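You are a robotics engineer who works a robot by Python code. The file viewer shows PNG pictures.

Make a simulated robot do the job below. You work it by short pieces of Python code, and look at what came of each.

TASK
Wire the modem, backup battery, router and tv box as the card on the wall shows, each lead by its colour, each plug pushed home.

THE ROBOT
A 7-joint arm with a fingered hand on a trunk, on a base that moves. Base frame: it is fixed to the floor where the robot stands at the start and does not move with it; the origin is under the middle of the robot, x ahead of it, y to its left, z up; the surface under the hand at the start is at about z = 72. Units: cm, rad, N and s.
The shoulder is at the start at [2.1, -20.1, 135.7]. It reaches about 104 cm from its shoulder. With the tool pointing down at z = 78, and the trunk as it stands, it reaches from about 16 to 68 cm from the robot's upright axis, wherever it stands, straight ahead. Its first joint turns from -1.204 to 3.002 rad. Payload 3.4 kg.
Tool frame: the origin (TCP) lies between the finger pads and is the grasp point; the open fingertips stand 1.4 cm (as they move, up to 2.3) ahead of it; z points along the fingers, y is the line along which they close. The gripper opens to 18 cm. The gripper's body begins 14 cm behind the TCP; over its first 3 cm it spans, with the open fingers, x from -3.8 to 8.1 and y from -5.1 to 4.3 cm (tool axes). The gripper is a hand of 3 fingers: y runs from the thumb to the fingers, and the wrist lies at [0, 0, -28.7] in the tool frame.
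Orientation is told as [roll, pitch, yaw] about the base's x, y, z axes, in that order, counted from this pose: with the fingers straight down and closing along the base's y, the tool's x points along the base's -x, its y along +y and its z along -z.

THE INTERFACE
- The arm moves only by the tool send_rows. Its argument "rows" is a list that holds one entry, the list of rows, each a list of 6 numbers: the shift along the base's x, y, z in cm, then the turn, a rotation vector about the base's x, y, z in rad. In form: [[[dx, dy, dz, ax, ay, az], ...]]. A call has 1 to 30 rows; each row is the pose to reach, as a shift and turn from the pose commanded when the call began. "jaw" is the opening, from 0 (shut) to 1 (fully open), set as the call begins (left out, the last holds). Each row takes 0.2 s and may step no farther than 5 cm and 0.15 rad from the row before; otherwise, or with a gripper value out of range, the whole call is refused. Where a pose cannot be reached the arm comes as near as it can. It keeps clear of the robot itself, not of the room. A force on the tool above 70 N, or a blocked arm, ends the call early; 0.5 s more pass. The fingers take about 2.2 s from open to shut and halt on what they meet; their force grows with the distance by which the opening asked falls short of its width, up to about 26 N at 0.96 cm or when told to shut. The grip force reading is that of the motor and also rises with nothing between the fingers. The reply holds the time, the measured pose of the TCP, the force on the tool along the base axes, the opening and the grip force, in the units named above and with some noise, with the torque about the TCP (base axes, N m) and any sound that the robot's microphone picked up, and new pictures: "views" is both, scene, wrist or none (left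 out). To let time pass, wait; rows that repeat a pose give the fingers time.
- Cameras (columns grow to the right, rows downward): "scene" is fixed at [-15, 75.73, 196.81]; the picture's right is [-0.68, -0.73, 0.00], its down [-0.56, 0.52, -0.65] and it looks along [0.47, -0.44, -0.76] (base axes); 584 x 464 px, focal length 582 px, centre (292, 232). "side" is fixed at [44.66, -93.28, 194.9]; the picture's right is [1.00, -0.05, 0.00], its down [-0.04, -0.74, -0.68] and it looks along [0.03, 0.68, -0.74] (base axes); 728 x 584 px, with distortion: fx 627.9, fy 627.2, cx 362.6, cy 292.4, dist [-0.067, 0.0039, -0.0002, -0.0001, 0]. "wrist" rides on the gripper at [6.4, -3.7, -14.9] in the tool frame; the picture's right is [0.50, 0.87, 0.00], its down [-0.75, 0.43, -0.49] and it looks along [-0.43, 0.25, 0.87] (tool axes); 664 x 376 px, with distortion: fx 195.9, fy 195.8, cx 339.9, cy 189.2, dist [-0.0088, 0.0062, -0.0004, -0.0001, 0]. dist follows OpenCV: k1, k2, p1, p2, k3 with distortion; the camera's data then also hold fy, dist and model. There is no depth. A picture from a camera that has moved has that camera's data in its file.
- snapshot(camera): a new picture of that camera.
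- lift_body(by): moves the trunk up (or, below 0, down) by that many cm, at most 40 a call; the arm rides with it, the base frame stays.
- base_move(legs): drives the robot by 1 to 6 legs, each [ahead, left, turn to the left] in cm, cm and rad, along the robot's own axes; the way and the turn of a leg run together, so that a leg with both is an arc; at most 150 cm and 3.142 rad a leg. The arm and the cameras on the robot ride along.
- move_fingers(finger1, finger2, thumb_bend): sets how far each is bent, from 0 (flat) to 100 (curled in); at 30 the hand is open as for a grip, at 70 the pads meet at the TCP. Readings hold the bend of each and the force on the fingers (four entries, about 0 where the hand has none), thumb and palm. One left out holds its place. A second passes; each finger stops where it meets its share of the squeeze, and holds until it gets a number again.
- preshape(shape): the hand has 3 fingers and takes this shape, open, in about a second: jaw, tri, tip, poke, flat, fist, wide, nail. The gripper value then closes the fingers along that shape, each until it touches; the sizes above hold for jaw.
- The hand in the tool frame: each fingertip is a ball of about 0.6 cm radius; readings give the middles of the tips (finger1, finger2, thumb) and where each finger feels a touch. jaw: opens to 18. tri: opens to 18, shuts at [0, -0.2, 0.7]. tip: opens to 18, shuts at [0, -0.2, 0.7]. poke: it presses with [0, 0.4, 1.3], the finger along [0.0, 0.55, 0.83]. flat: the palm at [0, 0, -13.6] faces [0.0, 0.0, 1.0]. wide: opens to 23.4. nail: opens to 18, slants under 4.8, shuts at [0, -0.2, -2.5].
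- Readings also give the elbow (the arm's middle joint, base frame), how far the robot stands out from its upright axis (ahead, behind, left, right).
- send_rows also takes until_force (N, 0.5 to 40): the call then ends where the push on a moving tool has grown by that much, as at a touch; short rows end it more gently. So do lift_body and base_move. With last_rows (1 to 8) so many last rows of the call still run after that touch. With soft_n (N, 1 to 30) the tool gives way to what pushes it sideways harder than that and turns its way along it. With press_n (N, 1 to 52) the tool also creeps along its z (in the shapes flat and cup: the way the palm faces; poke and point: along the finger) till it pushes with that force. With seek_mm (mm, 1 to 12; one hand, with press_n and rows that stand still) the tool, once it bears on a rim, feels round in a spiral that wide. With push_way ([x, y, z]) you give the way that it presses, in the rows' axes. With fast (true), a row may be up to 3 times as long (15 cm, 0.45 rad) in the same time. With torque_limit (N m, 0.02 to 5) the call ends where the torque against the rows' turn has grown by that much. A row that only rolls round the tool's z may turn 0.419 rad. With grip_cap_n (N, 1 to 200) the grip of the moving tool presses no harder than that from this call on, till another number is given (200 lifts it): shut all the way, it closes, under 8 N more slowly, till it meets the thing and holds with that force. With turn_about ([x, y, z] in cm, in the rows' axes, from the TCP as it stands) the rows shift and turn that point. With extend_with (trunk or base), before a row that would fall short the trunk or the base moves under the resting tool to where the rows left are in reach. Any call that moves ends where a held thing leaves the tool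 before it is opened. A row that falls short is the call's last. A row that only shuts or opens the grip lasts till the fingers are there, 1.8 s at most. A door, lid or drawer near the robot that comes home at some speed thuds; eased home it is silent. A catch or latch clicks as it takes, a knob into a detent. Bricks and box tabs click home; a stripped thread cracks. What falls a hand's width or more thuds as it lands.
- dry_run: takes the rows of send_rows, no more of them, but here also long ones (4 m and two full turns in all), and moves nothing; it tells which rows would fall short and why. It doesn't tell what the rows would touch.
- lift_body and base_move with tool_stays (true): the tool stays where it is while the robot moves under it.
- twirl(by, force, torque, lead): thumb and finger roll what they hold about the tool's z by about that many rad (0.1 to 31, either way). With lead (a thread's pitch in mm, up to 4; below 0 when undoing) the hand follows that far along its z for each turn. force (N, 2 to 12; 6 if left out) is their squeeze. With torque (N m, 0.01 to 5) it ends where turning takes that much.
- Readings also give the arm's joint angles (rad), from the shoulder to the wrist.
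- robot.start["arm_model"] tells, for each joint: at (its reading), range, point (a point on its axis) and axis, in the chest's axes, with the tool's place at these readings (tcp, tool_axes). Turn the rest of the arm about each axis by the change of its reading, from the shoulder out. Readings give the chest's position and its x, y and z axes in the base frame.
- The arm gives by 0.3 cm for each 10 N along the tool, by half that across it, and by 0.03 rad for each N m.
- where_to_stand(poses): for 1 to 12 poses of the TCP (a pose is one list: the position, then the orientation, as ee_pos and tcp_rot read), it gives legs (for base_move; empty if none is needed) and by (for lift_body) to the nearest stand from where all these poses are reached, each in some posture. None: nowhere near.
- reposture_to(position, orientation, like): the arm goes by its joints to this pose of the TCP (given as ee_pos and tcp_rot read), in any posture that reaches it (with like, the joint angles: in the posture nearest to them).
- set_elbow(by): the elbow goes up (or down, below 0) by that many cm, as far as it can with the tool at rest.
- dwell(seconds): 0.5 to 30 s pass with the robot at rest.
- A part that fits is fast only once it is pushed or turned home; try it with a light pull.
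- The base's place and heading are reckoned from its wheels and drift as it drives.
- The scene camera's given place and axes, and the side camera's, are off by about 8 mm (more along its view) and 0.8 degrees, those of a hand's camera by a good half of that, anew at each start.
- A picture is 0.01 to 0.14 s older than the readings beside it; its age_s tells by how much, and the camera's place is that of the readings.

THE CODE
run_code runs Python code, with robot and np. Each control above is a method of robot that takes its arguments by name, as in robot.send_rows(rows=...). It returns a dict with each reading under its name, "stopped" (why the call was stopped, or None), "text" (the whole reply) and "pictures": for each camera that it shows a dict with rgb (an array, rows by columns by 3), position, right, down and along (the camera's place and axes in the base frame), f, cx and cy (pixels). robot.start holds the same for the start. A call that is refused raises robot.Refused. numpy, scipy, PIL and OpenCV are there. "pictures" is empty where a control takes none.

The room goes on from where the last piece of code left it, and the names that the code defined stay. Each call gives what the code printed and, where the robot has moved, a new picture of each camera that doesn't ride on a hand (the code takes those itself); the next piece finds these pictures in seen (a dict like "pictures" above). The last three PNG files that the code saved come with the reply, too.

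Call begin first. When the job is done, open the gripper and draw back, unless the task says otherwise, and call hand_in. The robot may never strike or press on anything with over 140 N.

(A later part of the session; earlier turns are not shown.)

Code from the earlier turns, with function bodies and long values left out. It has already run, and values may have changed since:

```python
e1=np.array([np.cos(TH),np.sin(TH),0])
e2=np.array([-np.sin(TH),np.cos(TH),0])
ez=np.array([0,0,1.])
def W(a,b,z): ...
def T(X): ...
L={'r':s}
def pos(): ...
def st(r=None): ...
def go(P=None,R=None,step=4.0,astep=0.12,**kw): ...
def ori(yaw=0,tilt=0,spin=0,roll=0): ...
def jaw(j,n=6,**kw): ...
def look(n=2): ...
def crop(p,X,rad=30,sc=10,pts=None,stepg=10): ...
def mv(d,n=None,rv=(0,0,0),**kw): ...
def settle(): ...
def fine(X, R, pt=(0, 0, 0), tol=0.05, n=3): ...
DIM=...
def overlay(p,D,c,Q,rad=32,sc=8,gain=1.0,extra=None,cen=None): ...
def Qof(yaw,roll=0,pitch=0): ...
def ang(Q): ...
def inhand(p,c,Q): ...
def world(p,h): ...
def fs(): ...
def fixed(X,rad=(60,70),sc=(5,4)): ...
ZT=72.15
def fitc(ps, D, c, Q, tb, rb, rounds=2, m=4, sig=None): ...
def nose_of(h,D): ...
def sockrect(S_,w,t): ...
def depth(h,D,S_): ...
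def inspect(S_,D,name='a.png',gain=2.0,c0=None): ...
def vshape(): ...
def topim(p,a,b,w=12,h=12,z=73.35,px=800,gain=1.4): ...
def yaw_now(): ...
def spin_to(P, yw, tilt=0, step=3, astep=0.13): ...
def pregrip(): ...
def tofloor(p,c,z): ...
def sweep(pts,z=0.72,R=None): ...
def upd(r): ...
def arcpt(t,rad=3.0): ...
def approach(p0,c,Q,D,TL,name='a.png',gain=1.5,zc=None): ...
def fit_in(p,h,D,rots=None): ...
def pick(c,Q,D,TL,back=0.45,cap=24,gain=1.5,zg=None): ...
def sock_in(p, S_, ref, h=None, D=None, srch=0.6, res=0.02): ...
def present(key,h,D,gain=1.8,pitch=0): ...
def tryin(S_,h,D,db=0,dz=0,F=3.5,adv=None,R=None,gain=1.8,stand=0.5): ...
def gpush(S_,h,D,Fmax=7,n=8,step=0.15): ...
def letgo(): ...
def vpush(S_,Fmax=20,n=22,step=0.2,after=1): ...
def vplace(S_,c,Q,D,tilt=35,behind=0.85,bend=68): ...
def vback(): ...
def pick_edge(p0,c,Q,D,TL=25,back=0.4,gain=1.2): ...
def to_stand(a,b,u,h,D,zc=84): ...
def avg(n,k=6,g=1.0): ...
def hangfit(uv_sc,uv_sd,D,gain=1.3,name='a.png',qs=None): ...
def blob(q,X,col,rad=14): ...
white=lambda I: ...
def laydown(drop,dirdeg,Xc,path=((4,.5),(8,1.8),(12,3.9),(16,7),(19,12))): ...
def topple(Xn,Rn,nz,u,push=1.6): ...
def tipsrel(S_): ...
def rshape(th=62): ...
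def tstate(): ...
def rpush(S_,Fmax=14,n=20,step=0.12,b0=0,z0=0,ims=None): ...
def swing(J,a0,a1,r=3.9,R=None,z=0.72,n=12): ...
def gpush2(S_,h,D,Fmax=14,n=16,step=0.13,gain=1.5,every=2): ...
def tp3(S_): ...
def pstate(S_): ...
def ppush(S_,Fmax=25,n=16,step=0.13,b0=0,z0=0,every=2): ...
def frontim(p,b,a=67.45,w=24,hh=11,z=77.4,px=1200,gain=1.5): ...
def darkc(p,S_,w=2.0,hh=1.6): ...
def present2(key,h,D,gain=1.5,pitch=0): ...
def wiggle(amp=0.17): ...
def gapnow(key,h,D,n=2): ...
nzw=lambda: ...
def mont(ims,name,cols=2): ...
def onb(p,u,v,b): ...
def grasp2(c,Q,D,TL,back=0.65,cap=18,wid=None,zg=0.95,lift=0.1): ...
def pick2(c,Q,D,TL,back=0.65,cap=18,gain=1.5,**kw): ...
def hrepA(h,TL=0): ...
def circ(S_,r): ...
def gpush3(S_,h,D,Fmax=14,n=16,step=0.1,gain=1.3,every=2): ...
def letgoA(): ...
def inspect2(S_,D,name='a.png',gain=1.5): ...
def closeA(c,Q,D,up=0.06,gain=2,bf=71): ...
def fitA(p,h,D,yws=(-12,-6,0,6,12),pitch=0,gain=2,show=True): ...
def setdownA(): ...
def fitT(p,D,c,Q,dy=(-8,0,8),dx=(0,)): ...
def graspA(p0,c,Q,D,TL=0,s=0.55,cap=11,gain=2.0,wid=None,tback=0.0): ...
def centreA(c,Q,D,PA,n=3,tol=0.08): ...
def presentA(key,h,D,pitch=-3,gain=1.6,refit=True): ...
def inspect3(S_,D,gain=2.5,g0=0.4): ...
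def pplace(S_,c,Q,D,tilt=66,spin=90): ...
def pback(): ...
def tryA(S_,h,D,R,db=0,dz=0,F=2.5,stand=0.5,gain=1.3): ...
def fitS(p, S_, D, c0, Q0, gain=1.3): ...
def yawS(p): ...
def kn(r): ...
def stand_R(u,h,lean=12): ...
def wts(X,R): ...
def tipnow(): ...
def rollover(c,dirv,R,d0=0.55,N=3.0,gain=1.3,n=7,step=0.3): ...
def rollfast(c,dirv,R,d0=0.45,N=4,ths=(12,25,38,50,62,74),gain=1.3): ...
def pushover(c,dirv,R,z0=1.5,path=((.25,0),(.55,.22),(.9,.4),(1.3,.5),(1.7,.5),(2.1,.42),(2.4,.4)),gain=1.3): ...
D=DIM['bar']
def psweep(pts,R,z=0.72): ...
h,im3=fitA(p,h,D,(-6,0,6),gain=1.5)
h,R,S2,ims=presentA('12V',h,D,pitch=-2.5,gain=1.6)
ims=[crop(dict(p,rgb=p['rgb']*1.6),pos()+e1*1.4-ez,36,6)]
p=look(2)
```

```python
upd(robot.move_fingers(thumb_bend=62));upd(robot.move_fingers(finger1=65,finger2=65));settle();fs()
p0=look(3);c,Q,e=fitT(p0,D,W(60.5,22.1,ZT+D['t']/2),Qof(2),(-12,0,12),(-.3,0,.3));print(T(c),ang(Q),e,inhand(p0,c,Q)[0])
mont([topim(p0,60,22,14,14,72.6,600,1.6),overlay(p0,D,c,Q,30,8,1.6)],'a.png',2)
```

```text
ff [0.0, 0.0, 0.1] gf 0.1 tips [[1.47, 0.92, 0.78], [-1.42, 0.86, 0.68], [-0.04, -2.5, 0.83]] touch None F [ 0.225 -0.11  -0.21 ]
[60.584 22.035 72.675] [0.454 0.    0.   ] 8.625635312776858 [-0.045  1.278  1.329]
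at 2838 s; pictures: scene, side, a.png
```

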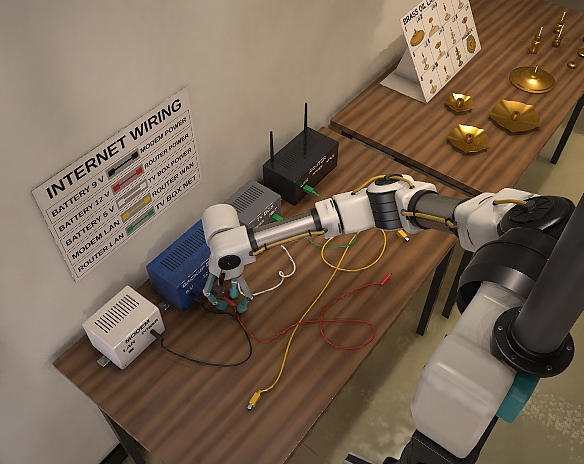

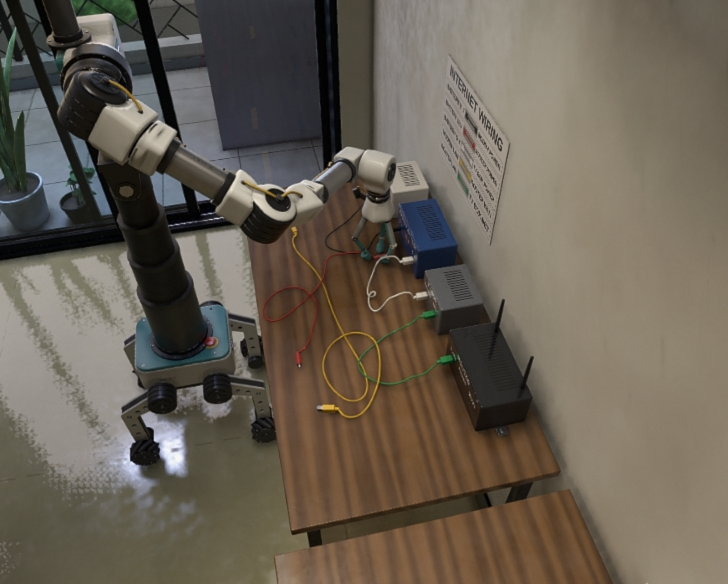

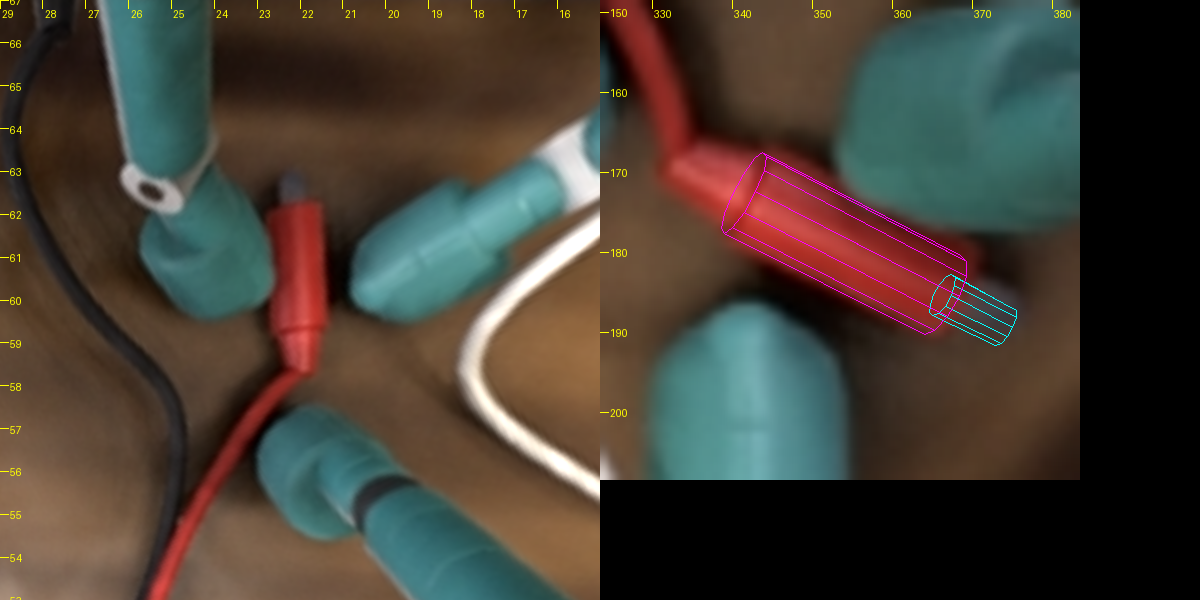

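```python
mv(ez*3.5,4);jaw(0.5,4);ps=[]
for yw in (-90,-30,30):
    go(W(59.5,22,77.5),ori(yw,5 if yw>-50 else 0,0),step=2);ps.append(look(4))
def Dbar(w,L_,nl,nw): return dict(DIM['bar'],w=w,t=w,L=L_,nl=nl,nw=nw,nt=nw,r0=.42)
res=[]
for w in (1.05,1.12,1.2,1.28):
    for L_ in (2.75,2.9):
        Dx=Dbar(w,L_,0.9,0.58);cc=c.copy();cc[2]=ZT+w/2;c1,Q1,e=fitc(ps,Dx,cc,Q,np.eye(3),[ez]);res.append((e,Dx,c1,Q1));print(w,L_,T(c1),ang(Q1),round(e,2))
e,Dx,c1,Q1=min(res,key=lambda k:k[0])
mont([overlay(p,Dx,c1,Q1,24,10,1.7) for p in ps]+[crop(dict(p,rgb=p['rgb']*1.7),c1,24,10) for p in ps],'a.png',3)
```

```text
1.05 2.75 [60.776 22.105 72.501] [2.849 0.    0.   ] 5.14
1.05 2.9 [60.752 22.097 72.49 ] [2.839 0.    0.   ] 5.24
1.12 2.75 [60.768 22.083 72.496] [2.658 0.    0.   ] 5.11
1.12 2.9 [60.746 22.087 72.468] [2.775 0.    0.   ] 5.2
1.2 2.75 [60.764 22.074 72.466] [2.675 0.    0.   ] 5.16
1.2 2.9 [60.747 22.083 72.432] [2.7 0.  0. ] 5.23
1.28 2.75 [60.738 22.088 72.49 ] [2.874 0.    0.   ] 5.26
1.28 2.9 [60.74  22.079 72.407] [2.663 0.    0.   ] 5.37
at 2850 s; pictures: scene, side, a.png
```

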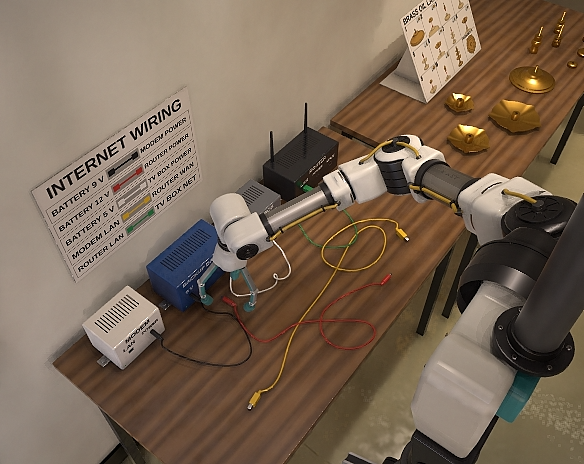

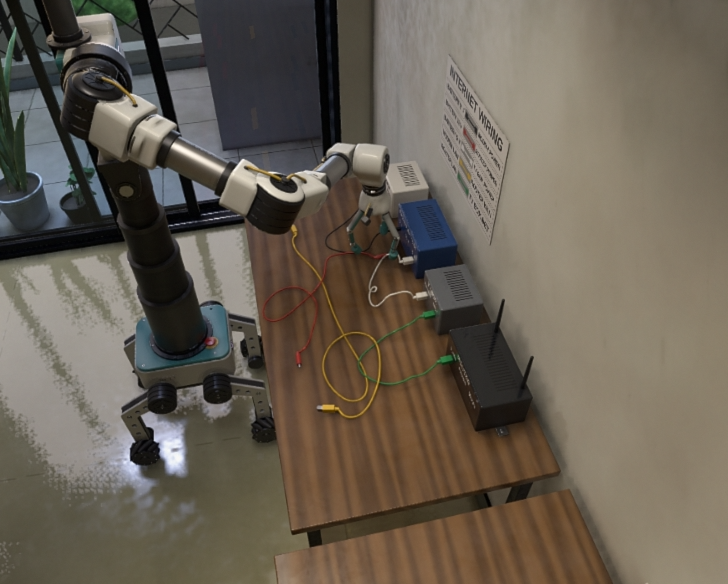

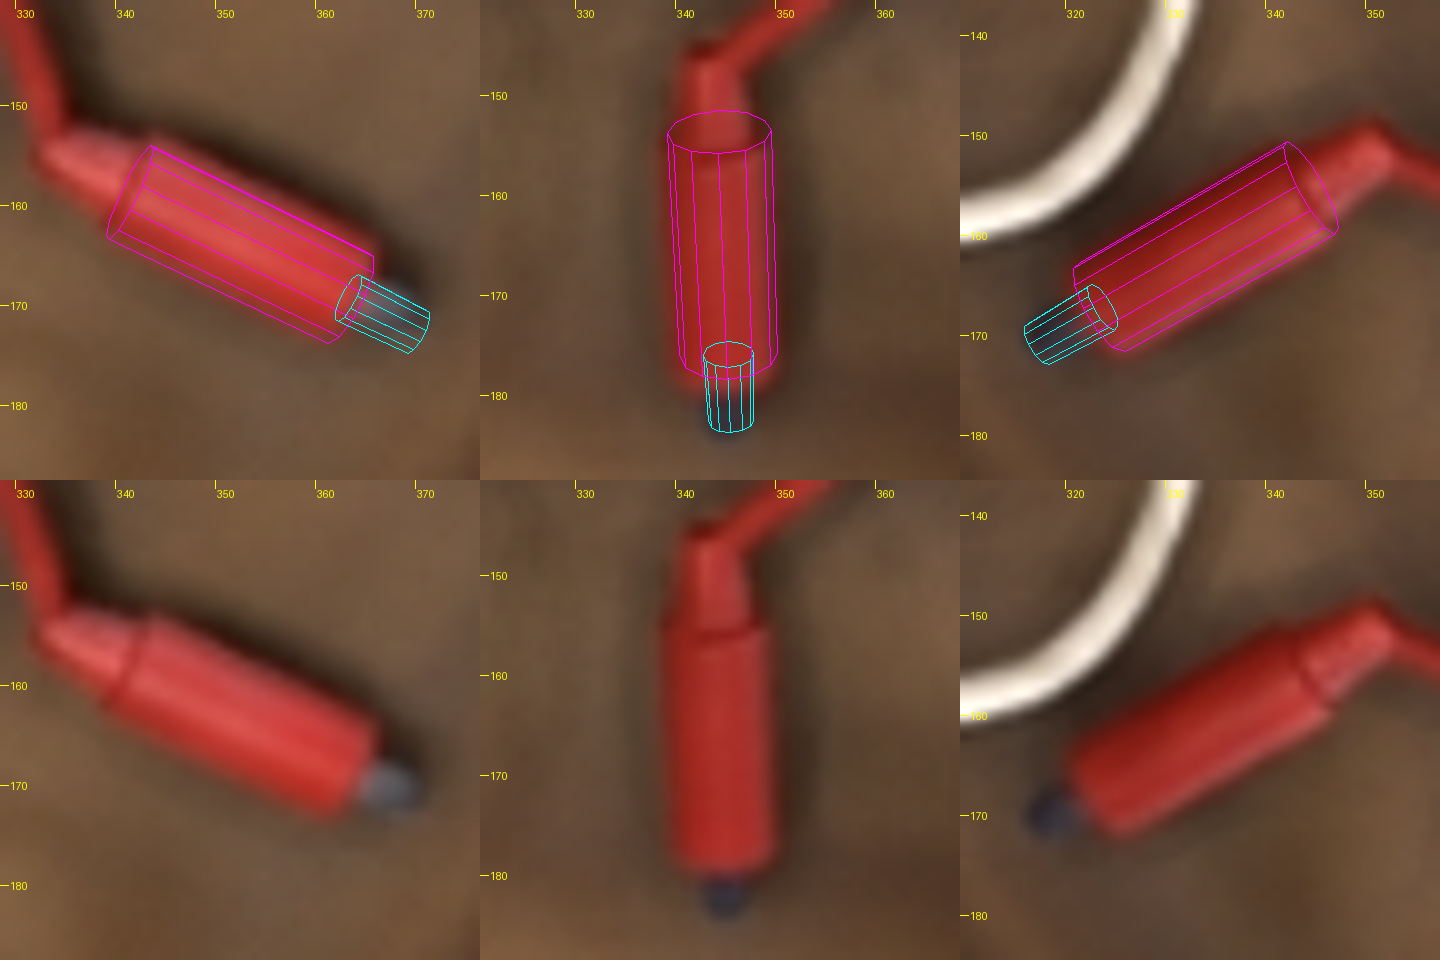

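```python
D=DIM['red']=Dbar(1.1,2.75,0.9,0.55)
def redp(p):
    q=dict(p);I=np.asarray(p['rgb'],float);s=I.sum(2,keepdims=True)+40;q['rgb']=I/s*300;return q
c=c1.copy();c[2]=ZT+.55
c,Q,pa,ims=graspA(ps[0],c,Q1,D,cap=13,s=0.55,tback=0.3,gain=1.5);fs()
mv(ez*0.06,1);PA=np.array([0,1.42,.72]);c,Q,p=centreA(c,Q,D,PA,n=1);fs();print(T(p['Pt']+p['Rt']@PA)[2]-ZT)
c2,Q2,e=fitT(redp(p),D,c,Q,(0,));print('by colour',inhand(p,c2,Q2)[0],ang(Q2),ang(Q),yaw_now()+90)
mont([overlay(p,D,c,Q,30,8,1.5),overlay(redp(p),D,c2,Q2,30,8,1.0),overlay(p,D,c2,Q2,30,8,1.5)],'a.png',3)
```

```text
turned -117 q7 0.852
ff [0.1, 0.0, 0.1] gf 0.0 tips [[1.68, 0.93, 0.67], [-1.75, 1.01, 0.71], [-0.06, -2.59, 0.69]] touch None F [-0.035 -0.146  0.31 ]
in tool [-0.24  1.45  1.27] dyaw -0.3 7.8
in tool [-0.01  1.34  1.28] dyaw -0.5 7.3
touch at 0.53 [0.1, 0.5, 0.0, 0.1, 0.0, 0.0] [[1.68, 0.93, 0.67], [-1.68, 1.03, 0.67], [-0.06, -2.59, 0.69]]
in tool [0.082 1.328 0.7  ] wanted [0.    1.385 0.72 ] [2.296 0.    0.   ]
ff [1.3, 0.1, 0.0] gf 0.6 tips [[1.84, 1.02, 0.67], [-1.68, 1.03, 0.67], [-0.06, -2.59, 0.69]] touch [[1.74, 0.94, 1.46], None, None] F [-0.273  0.067  1.28 ]
in tool [0.1  1.32 0.72] 8.4 table f 0.0
in tool [-0.    1.45  0.75] 7.7 table f 0.1
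ff [0.0, 0.0, 0.1] gf 0.0 tips [[1.65, 0.99, 0.71], [-1.68, 1.03, 0.67], [-0.06, -2.59, 0.69]] touch None F [ 0.06  -0.122  0.25 ]
0.5840489751125233
by colour [0.027 1.499 0.754] [2.503 0.    0.   ] [2.275 0.    0.   ] 2.5068656844713075
at 2877 s; pictures: scene, side, a.png
```

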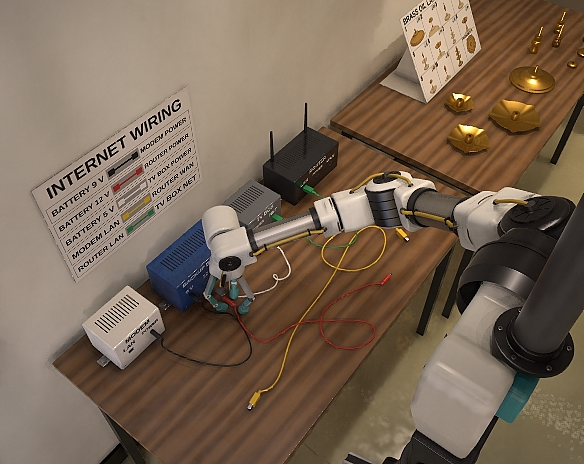

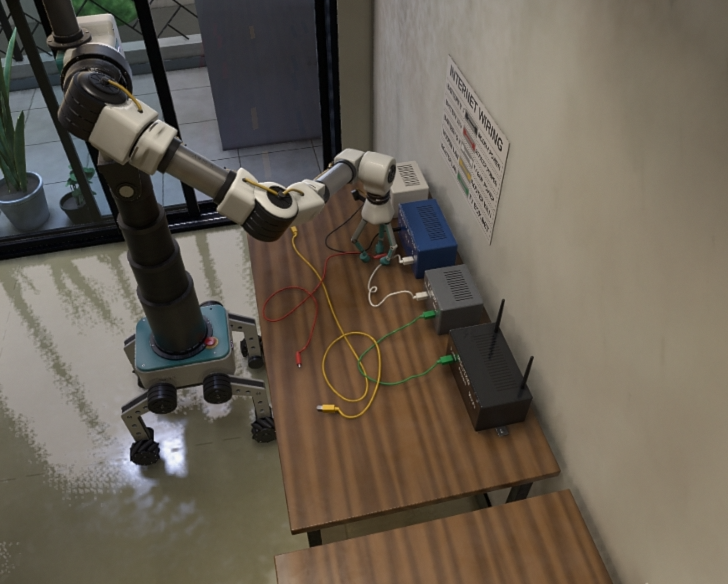

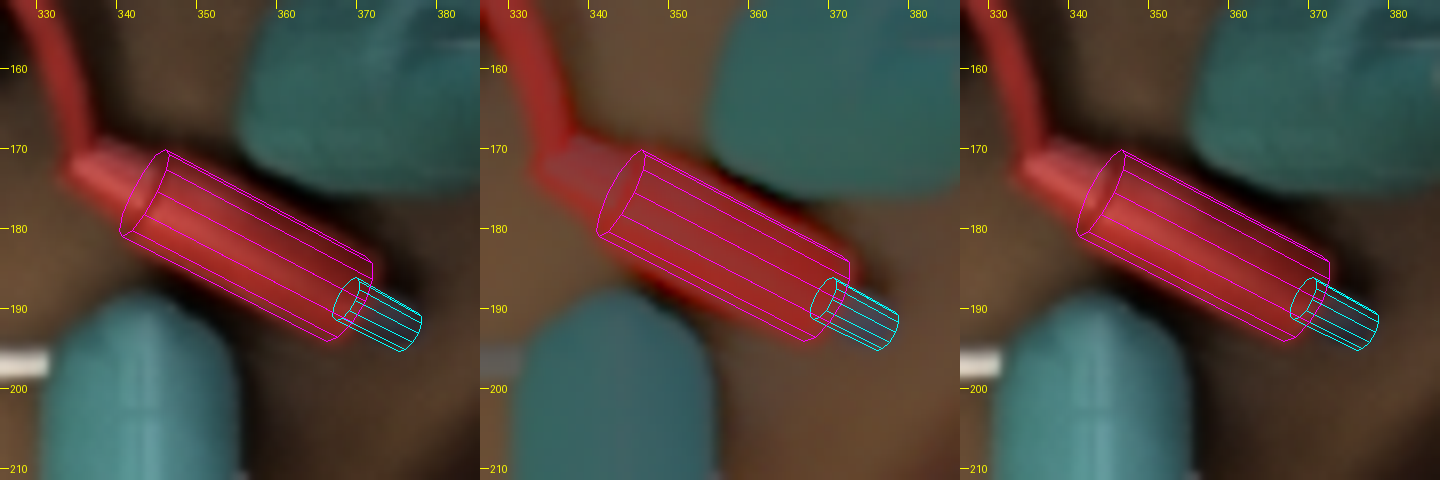

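```python
upd(robot.move_fingers(finger1=71,finger2=71));pb=look(2);fs();print(L['r']['bend'])
c2,Q2,e=fitc([pb],D,c,Q,[e1,e2],[ez]);h0=inhand(pb,c2,Q2);hrepA(h0);ims=[overlay(pb,D,c2,Q2,30,7,1.5)]
mv(ez*0.5,3);p=look(2);fs();h,im=fitA(p,h0,D,(-5,0,5),gain=1.5);mont(ims+im,'a.png',3)
```

```text
ff [7.4, 7.4, 0.0] gf 8.0 tips [[0.97, 0.54, 0.79], [-1.13, 0.49, 0.78], [-0.06, -2.59, 0.69]] touch [[0.53, 0.44, 0.86], [-0.63, 0.42, 0.92], None] F [-0.231  0.192  2.04 ]
[68.0, 68.0, 61.0]
in hand c [-0.065  1.233  0.857] yaw,pitch,roll [ 0.885 -0.054  0.11 ]
ff [6.7, 6.8, 0.0] gf 6.4 tips [[0.97, 0.54, 0.79], [-0.99, 0.7, 0.83], [-0.06, -2.59, 0.69]] touch [[0.52, 0.5, 0.92], [-0.67, 0.54, 0.86], None] F [-0.057 -0.153  0.07 ]
7.35 [0.02 1.31 0.86] 4.5 | 7.36 [0.02 1.31 0.86] 4.4 | 7.36 [0.02 1.3  0.86] 4.5 | 
in hand c [0.021 1.309 0.857] yaw,pitch,roll [4.516 0.    0.   ]
at 2881 s; pictures: scene, side, a.png
```

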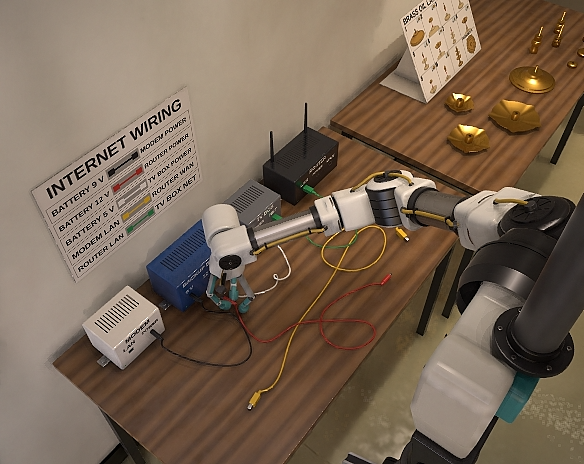

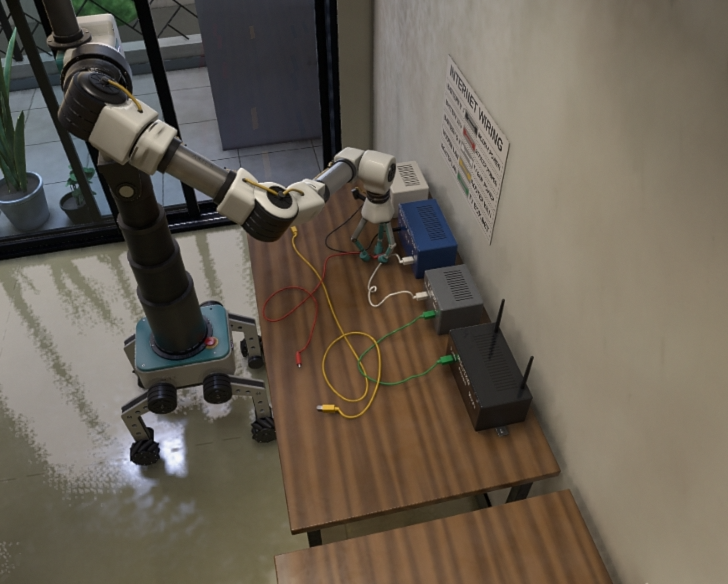

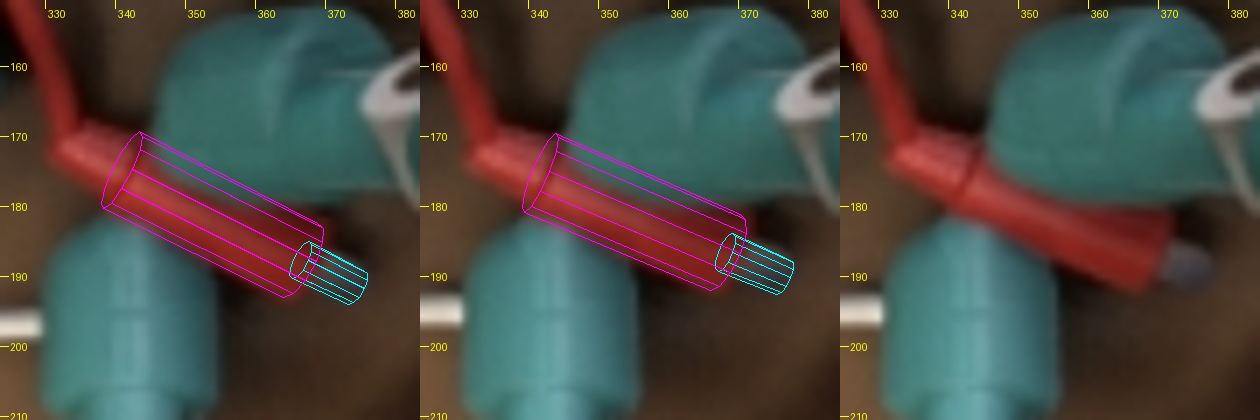

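```python
h=(h[0]+np.array([0,0,0.08]),h[1])
mv(ez*2,4);upd(robot.move_fingers(thumb_bend=65.5));upd(robot.move_fingers(thumb_bend=67.3));settle();fs()
p=look(3);h,im3=fitA(p,h,D,(-2,4,8),gain=1.5)
h,R,S2,ims=presentA('12V',h,D,pitch=-1.5,gain=1.6)
def feel(S_,h,D,R,db=0,dz=0,F=1.2,dmax=0.6,gain=1.6):
    nz=nose_of(h,D);cur=depth(h,D,S_)
    if cur[0]>-0.3: mv(-e1*(cur[0]+0.4),3)
    fine(S_-e1*0.35+e2*db+ez*dz,R,nz,tol=0.04,n=3);F0=T(upd(robot.dwell(seconds=1.0))['mean force'])*0
    for k in range(14):
        mv(e1*0.1,1);r=upd(robot.dwell(seconds=0.6));Fm=T(r['mean force'])-F0;d=depth(h,D,S_)
        print(np.round(d,2),np.round(Fm,1),r['finger forces'][:2],r['finger forces'][4])
        if -Fm[0]>F or d[0]>dmax: break
    p=look(3);fs()
    return [overlay(p,D,*world(p,h),24,9,gain,[circ(S_,.3) if D['round'] else sockrect(S_,D['nw']+.1,D['nt']+.1)],S_-e1*1.5),crop(dict(p,rgb=p['rgb']*gain*1.8),S_-e1*1.5,24,9)]
im4=feel(S2,h,D,R,0,-0.03);mont(im3+ims+im4,'a.png',3)
```

```text
ff [6.6, 7.2, 0.0] gf 7.1 tips [[0.9, 0.6, 0.79], [-0.97, 0.86, 0.8], [0.03, -1.61, 0.79]] touch [[0.6, 0.6, 0.86], [-0.57, 0.76, 0.93], None] F [ 0.246  0.485 -0.33 ]
6.62 [0.   1.54 0.94] 4.3 | 6.62 [0.   1.54 0.94] 4.3 | 6.63 [0.   1.54 0.94] 4.3 | 
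in hand c [0.002 1.542 0.937] yaw,pitch,roll [4.296 0.    0.   ]
7.29 [0.01 1.56 0.94] 3.4 | 7.31 [0.02 1.55 0.94] 3.4 | 7.32 [0.01 1.56 0.94] 3.5 | 
in hand c [0.006 1.558 0.937] yaw,pitch,roll [3.419 0.    0.   ]
arm clear: table 28.8 wall 16.1 elbow [ 31.769   1.9   113.619]
ff [6.7, 7.3, 0.1] gf 6.5 tips [[0.9, 0.6, 0.79], [-0.97, 0.86, 0.8], [0.03, -1.61, 0.79]] touch [[0.42, 0.67, 0.93], [-0.63, 0.72, 0.88], None] F [-0.026 -0.148 -0.3  ]
socket seen off [0.   0.14 0.16] 0.96 [0.    0.079 0.108] tilt 1.500000000000004
[-0.22 -0.02 -0.03] [-0.1  0.2 -0.3] [6.6, 7.1] 0.0
[-0.04  0.06 -0.01] [ 0.1 -0.1 -0.3] [6.6, 7.1] 0.0
[-0.04  0.12 -0.04] [-1.1  0.3 -0.1] [6.8, 7.0] 0.0
[ 0.1   0.01 -0.08] [-2.9 -0.  -0.4] [6.5, 6.7] 0.0
ff [6.4, 6.8, 0.1] gf 6.8 tips [[0.91, 0.47, 0.77], [-0.98, 0.71, 0.79], [0.03, -1.61, 0.79]] touch [[0.49, 0.53, 0.88], [-0.56, 0.7, 0.86], None] F [-2.729  0.36   0.21 ]
at 2904 s; pictures: scene, side, a.png
```

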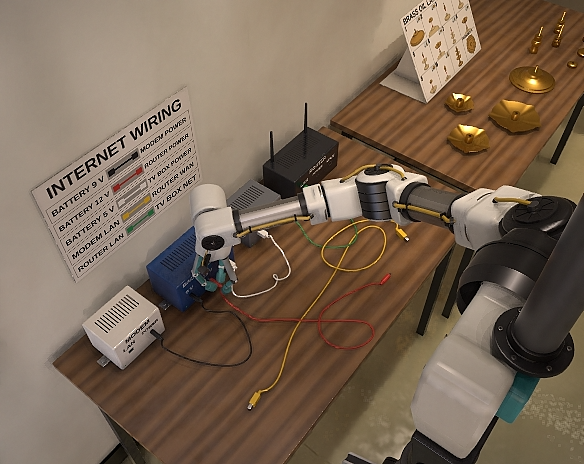

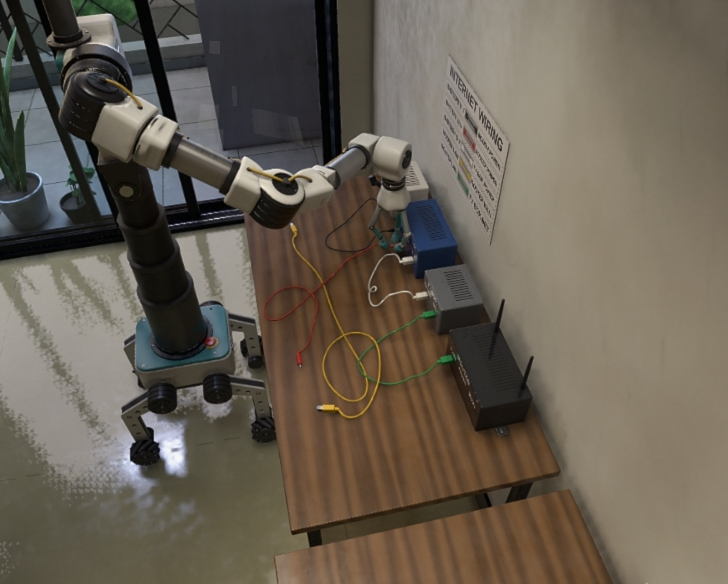

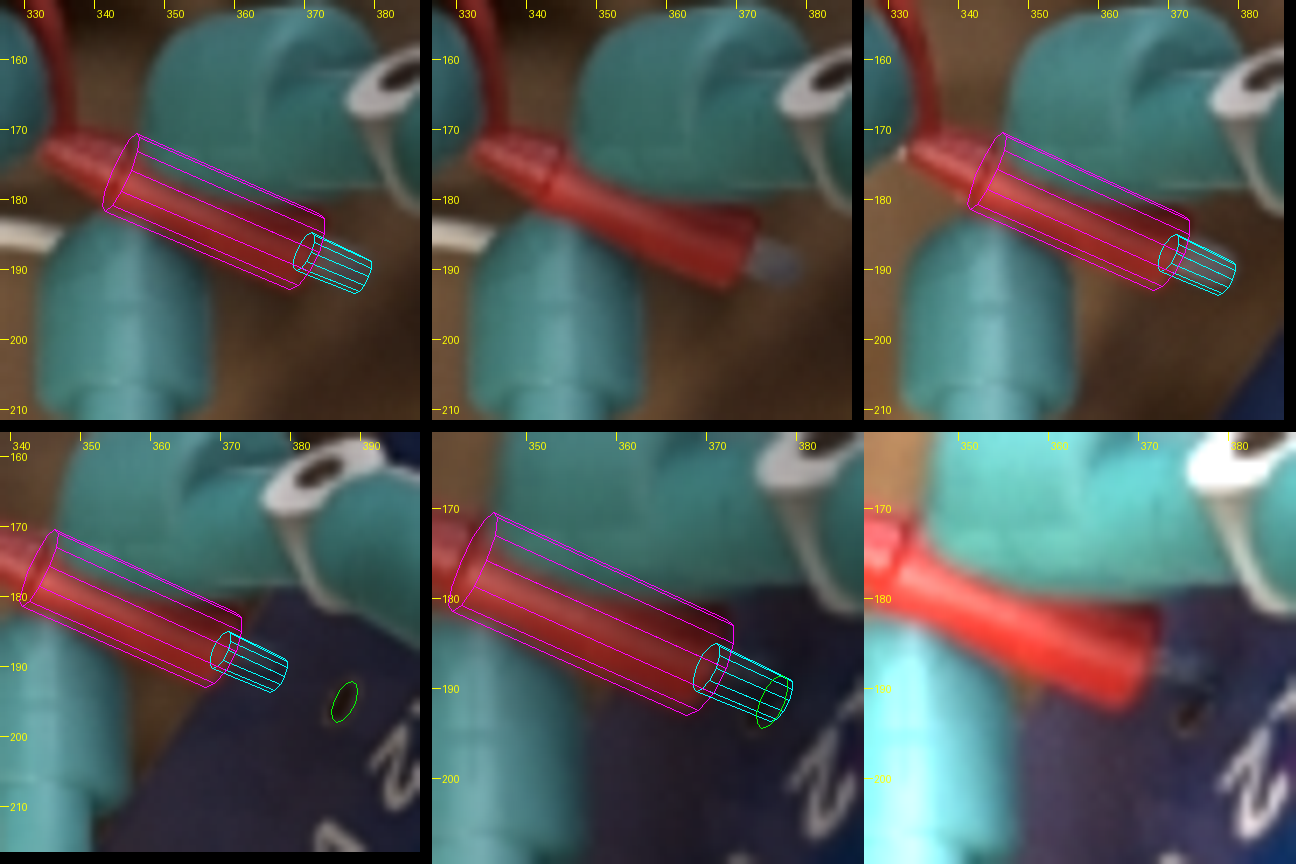

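```python
mv(-e1*0.5,3);fine(S2-e1*0.35-e2*0.2,R,nose_of(h,D),tol=0.04);p=look(6);print(depth(h,D,S2))
def hg(p,X,rad=14,sc=16,g=5): return crop(dict(p,rgb=np.clip(p['rgb']*g,0,255)),X,rad,sc,stepg=5)
ims=[hg(p,S2-e1*.6),overlay(p,D,*world(p,h),14,16,4,[circ(S2,.3)],S2-e1*.6)]
im4=feel(S2,h,D,R,-0.2,0.0,F=1.0);p=look(6);ims+=[hg(p,S2-e1*.6),overlay(p,D,*world(p,h),14,16,4,[circ(S2,.3)],S2-e1*.6)];mont(ims,'a.png',4)
```

```text
[-0.314 -0.187 -0.065]
[-0.46 -0.17 -0.18] [-0.1  0.1  0.1] [6.4, 6.9] 0.1
[-0.14 -0.23  0.01] [-0.2  0.2 -0.1] [6.3, 6.9] 0.1
[-0.12 -0.22 -0.  ] [-0.3  0.1  0. ] [6.3, 6.9] 0.1
[ 0.02 -0.15 -0.01] [-0.  -0.4 -0.1] [6.4, 6.9] 0.0
[ 0.06 -0.17 -0.06] [-0.4  0.3 -0.3] [6.0, 6.3] 0.0
[ 0.03 -0.18 -0.06] [-1.5  0.1  0.5] [6.2, 6.1] 0.0
ff [6.3, 6.0, 0.1] gf 6.3 tips [[0.87, 0.64, 0.83], [-0.86, 0.78, 0.74], [0.03, -1.61, 0.79]] touch [[0.42, 0.63, 0.87], [-0.7, 0.68, 0.8], None] F [-1.33   0.291  0.47 ]
at 2924 s; pictures: scene, side, a.png
```

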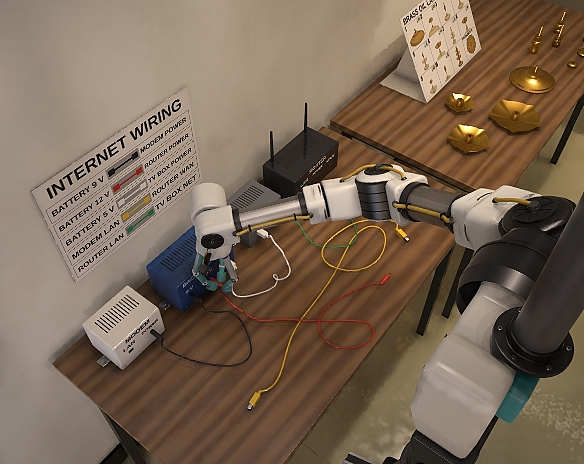

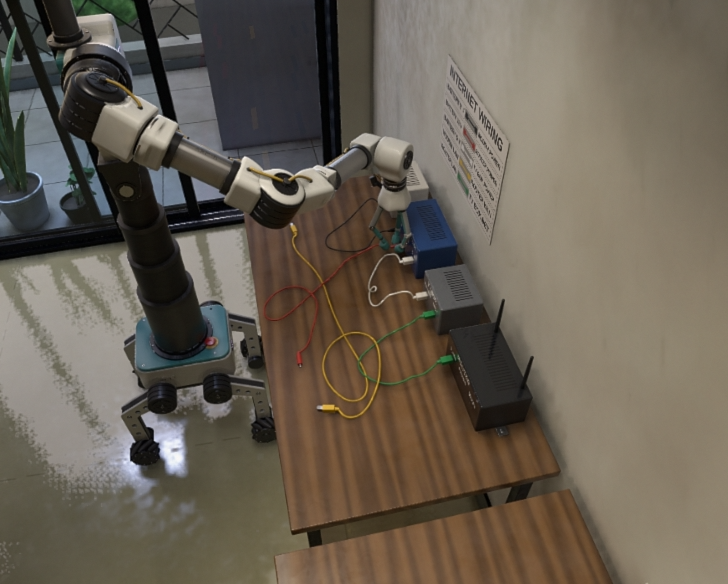

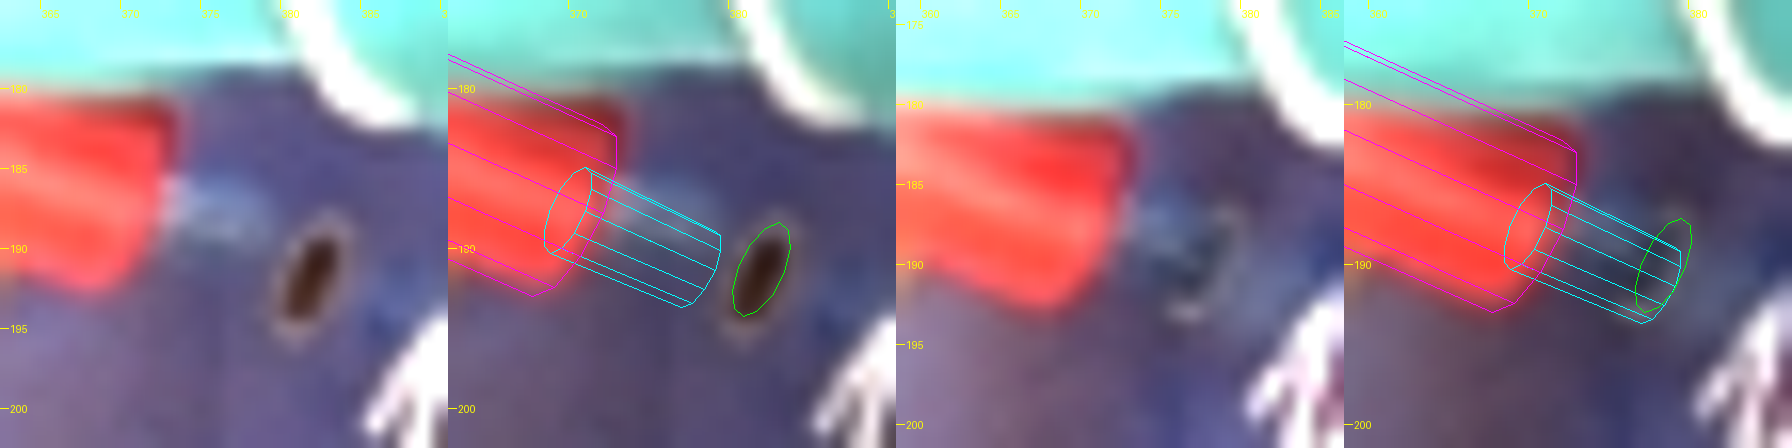

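```python
im4=feel(S2,h,D,R,-0.17,0.17,F=1.3,dmax=0.7);p=look(6);ims=[hg(p,S2-e1*.6),overlay(p,D,*world(p,h),14,16,4,[circ(S2,.3)],S2-e1*.6)];mont(ims+im4,'a.png',4)
```

```text
[-0.39 -0.22  0.19] [-0.1 -0.2 -0.2] [6.3, 6.3] 0.0
[-0.29 -0.1   0.27] [-0.1 -0.  -0.4] [6.4, 6.3] 0.0
[-0.08 -0.    0.23] [ 0.1 -0.  -0.3] [6.4, 6.3] 0.0
[-0.07 -0.16  0.18] [ 0.1  0.4 -0.1] [6.4, 6.3] 0.0
[ 0.07 -0.09  0.22] [-0.2  0.5 -0.2] [6.3, 6.3] 0.2
[ 0.2  -0.05  0.16] [-2.  -0.4 -0.5] [5.4, 6.2] 0.1
ff [5.4, 6.1, 0.1] gf 5.5 tips [[0.87, 0.64, 0.83], [-0.86, 0.78, 0.74], [0.1, -1.62, 0.74]] touch [[0.46, 0.57, 0.93], [-0.6, 0.68, 0.99], None] F [-1.998 -0.172 -0.5  ]
at 2939 s; pictures: scene, side, a.png
```

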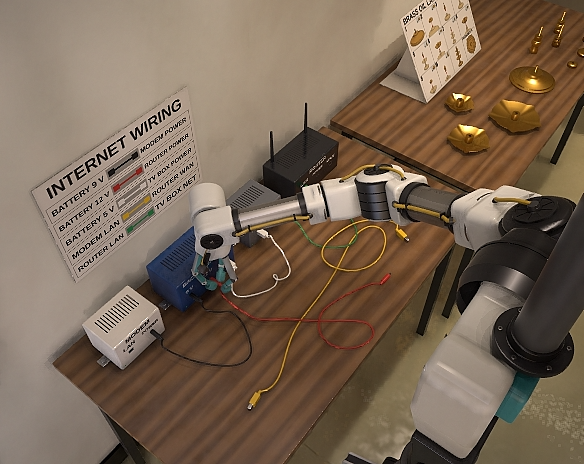

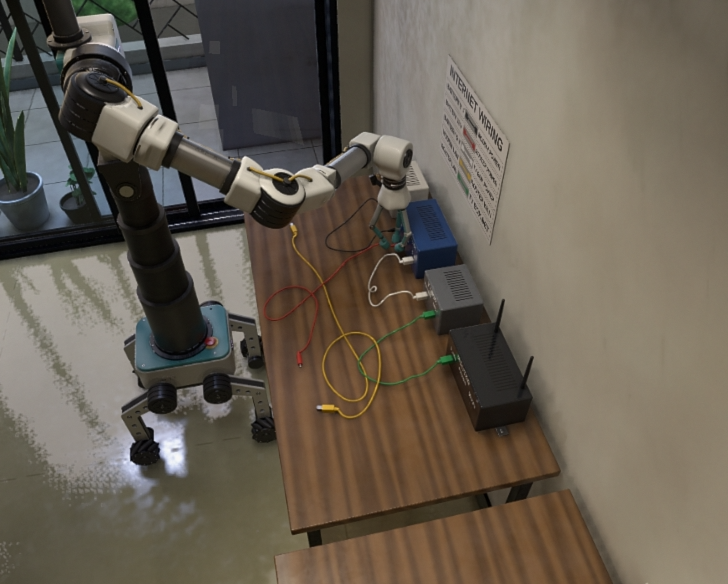

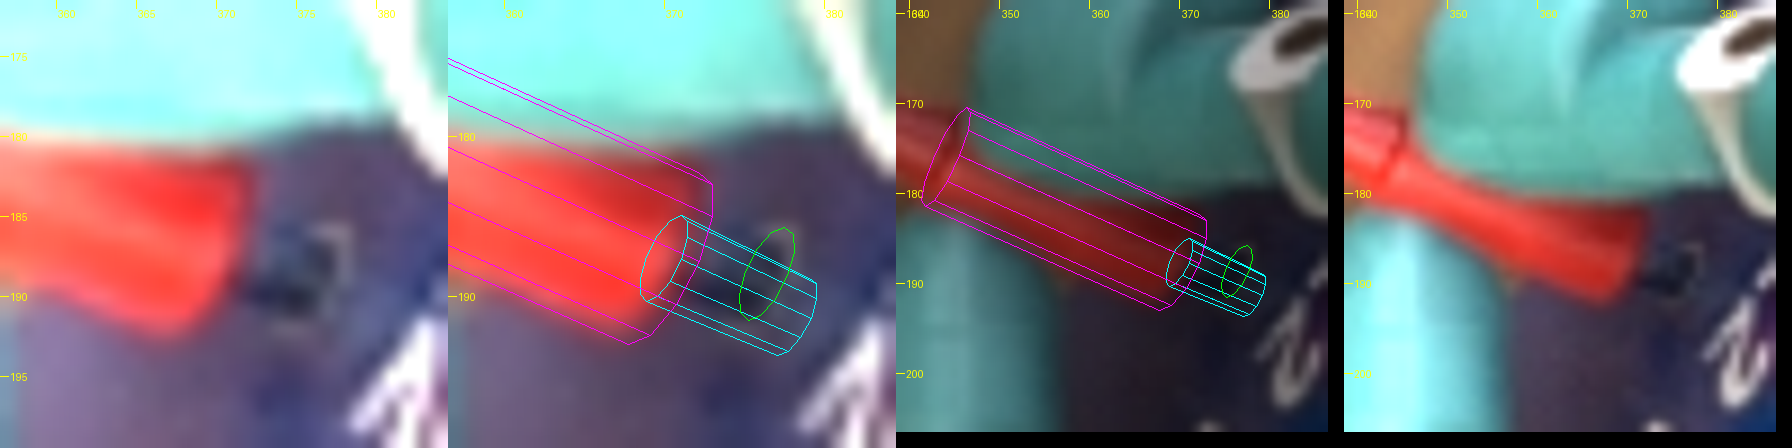

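```python
upd(robot.move_fingers(thumb_bend=68));settle();fs()
def spush(S_,h,D,Fmax=8,n=8,step=0.1,gain=1.6,up=0.0):
    L['heard']=None;ims=[]
    for k in range(n):
        r=mv(e1*step+ez*(up if k<2 else 0),1);kn=lambda r:any(t is not None and t[2]<-0.8 for t in (r.get('touch') or []))
        if not kn(r): r=upd(robot.dwell(seconds=0.5))
        if kn(r): print('KNUCKLE',r['touch'],r['finger forces']);mv(-e1*0.5,1);settle();fs();break
        F=T(r['mean force']);t=r.get('touch') or []
        print('nose',np.round(depth(h,D,S_),2),'F',np.round(F,1),'ff',r['finger forces'][:2],r['finger forces'][4],t,L['heard'])
        end=-F[0]>Fmax or L['heard'] or r['gripper_force']<3 or any(x is not None and x[2]>1.17 for x in t[:2])
        if k%2==1 or end: p=look(1);ims.append(overlay(p,D,*world(p,h),30,6,gain,[circ(S_,.3)],S_-e1*2))
        if end: break
    return ims
ims=spush(S2,h,D,Fmax=6,n=5,up=0.04);p=look(4);mont(ims+[hg(p,S2-e1*.6)],'a.png',4)
```

```text
ff [3.9, 5.5, 0.0] gf 5.0 tips [[0.99, 0.61, 0.8], [-0.86, 0.78, 0.74], [0.0, -1.48, 0.81]] touch [[0.59, 0.58, 0.98], [-0.63, 0.7, 1.07], [0.11, -0.99, 0.93]] F [-1.793 -1.213 -0.32 ]
nose [ 0.24 -0.13  0.16] F [-1.6 -0.6 -0.5] ff [3.9, 5.6] 0.5 [[0.65, 0.59, 0.97], [-0.45, 0.65, 1.0], [-0.03, -0.91, 0.96]] None
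nose [ 0.32 -0.06  0.27] F [-2.8 -0.8  0. ] ff [3.7, 5.7] 0.7 [[0.57, 0.44, 1.05], [-0.52, 0.7, 1.03], [-0.01, -0.87, 0.82]] None
nose [ 0.35 -0.05  0.44] F [-3.1 -0.9  0. ] ff [3.7, 5.4] 1.1 [[0.6, 0.47, 0.98], [-0.52, 0.6, 0.98], [0.0, -0.89, 0.77]] None
nose [ 0.31 -0.07  0.31] F [-4.3 -0.5  0.2] ff [3.2, 4.9] 3.0 [[0.66, 0.52, 1.01], [-0.48, 0.58, 1.0], [-0.02, -0.95, 0.89]] None
nose [0.45 0.02 0.25] F [-5.5 -0.1  0.5] ff [2.8, 3.7] 5.4 [[0.62, 0.53, 1.04], [-0.44, 0.59, 0.96], [0.02, -0.91, 0.84]] None
at 2949 s; pictures: scene, side, a.png
```

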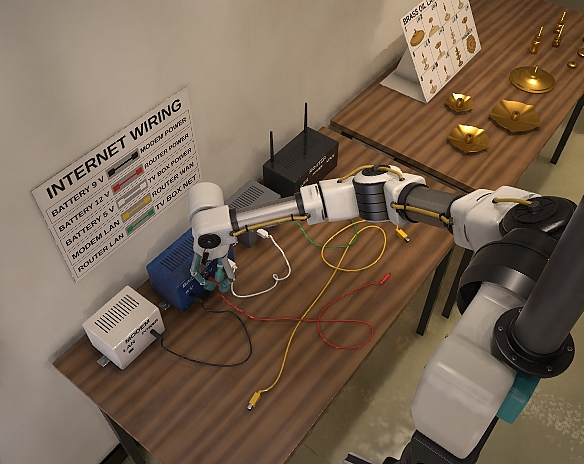

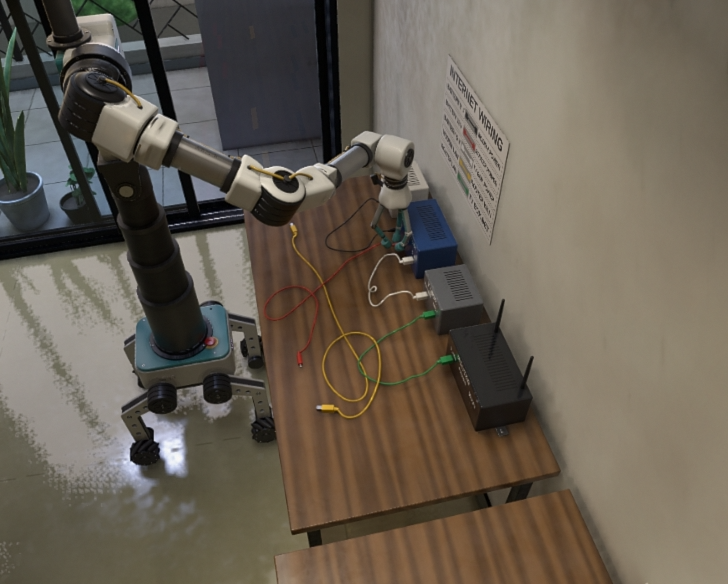

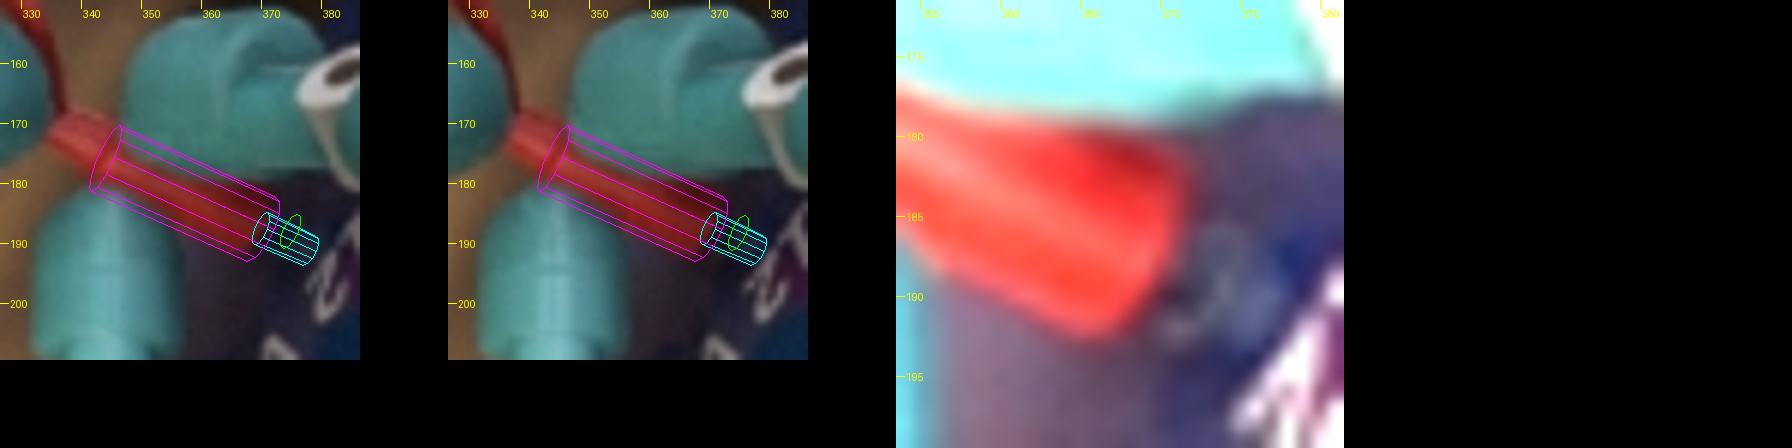

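```python
cw,Qw=world(p,h);cw,Qw,e=fitc([p],D,cw,Qw,[e1,e2],[ez]);print(T(cw-S2),ang(Qw),e);hh=inhand(p,cw,Qw);hrepA(hh)
ims=[overlay(p,D,cw,Qw,30,7,1.6,[circ(S2,.3)])]
ims+=spush(S2,hh,D,Fmax=11,n=5);p=look(3);cw,Qw,e=fitc([p],D,*world(p,hh),[e1,e2],[ez]);print(T(cw-S2),ang(Qw),e);mont(ims+[overlay(p,D,cw,Qw,30,7,1.6,[circ(S2,.3)]),hg(p,S2-e1*.6)],'a.png',4)
```

```text
[-2.038  0.084  0.203] [-7.836 -1.118 -0.295] 7.351288289274605
in hand c [0.076 1.341 0.932] yaw,pitch,roll [-4.56   0.03  -0.158]
nose [ 0.25 -0.21  0.26] F [-6.9 -0.1  0.1] ff [2.8, 3.5] 5.7 [[0.59, 0.54, 1.09], [-0.56, 0.54, 1.01], [0.04, -0.84, 1.07]] None
nose [ 0.4  -0.2   0.23] F [-7.7  0.1 -0. ] ff [2.7, 3.3] 6.2 [[0.6, 0.48, 1.01], [-0.43, 0.65, 1.01], [0.03, -1.01, 1.04]] None
nose [ 0.55 -0.22  0.28] F [-7.5  0.3  0.2] ff [2.5, 3.1] 6.8 [[0.53, 0.52, 1.14], [-0.52, 0.67, 1.33], [0.09, -1.17, 1.3]] None
[-1.927  0.323  0.183] [-9.546 -1.394 -0.274] 6.741746062779135
at 2955 s; pictures: scene, side, a.png
```

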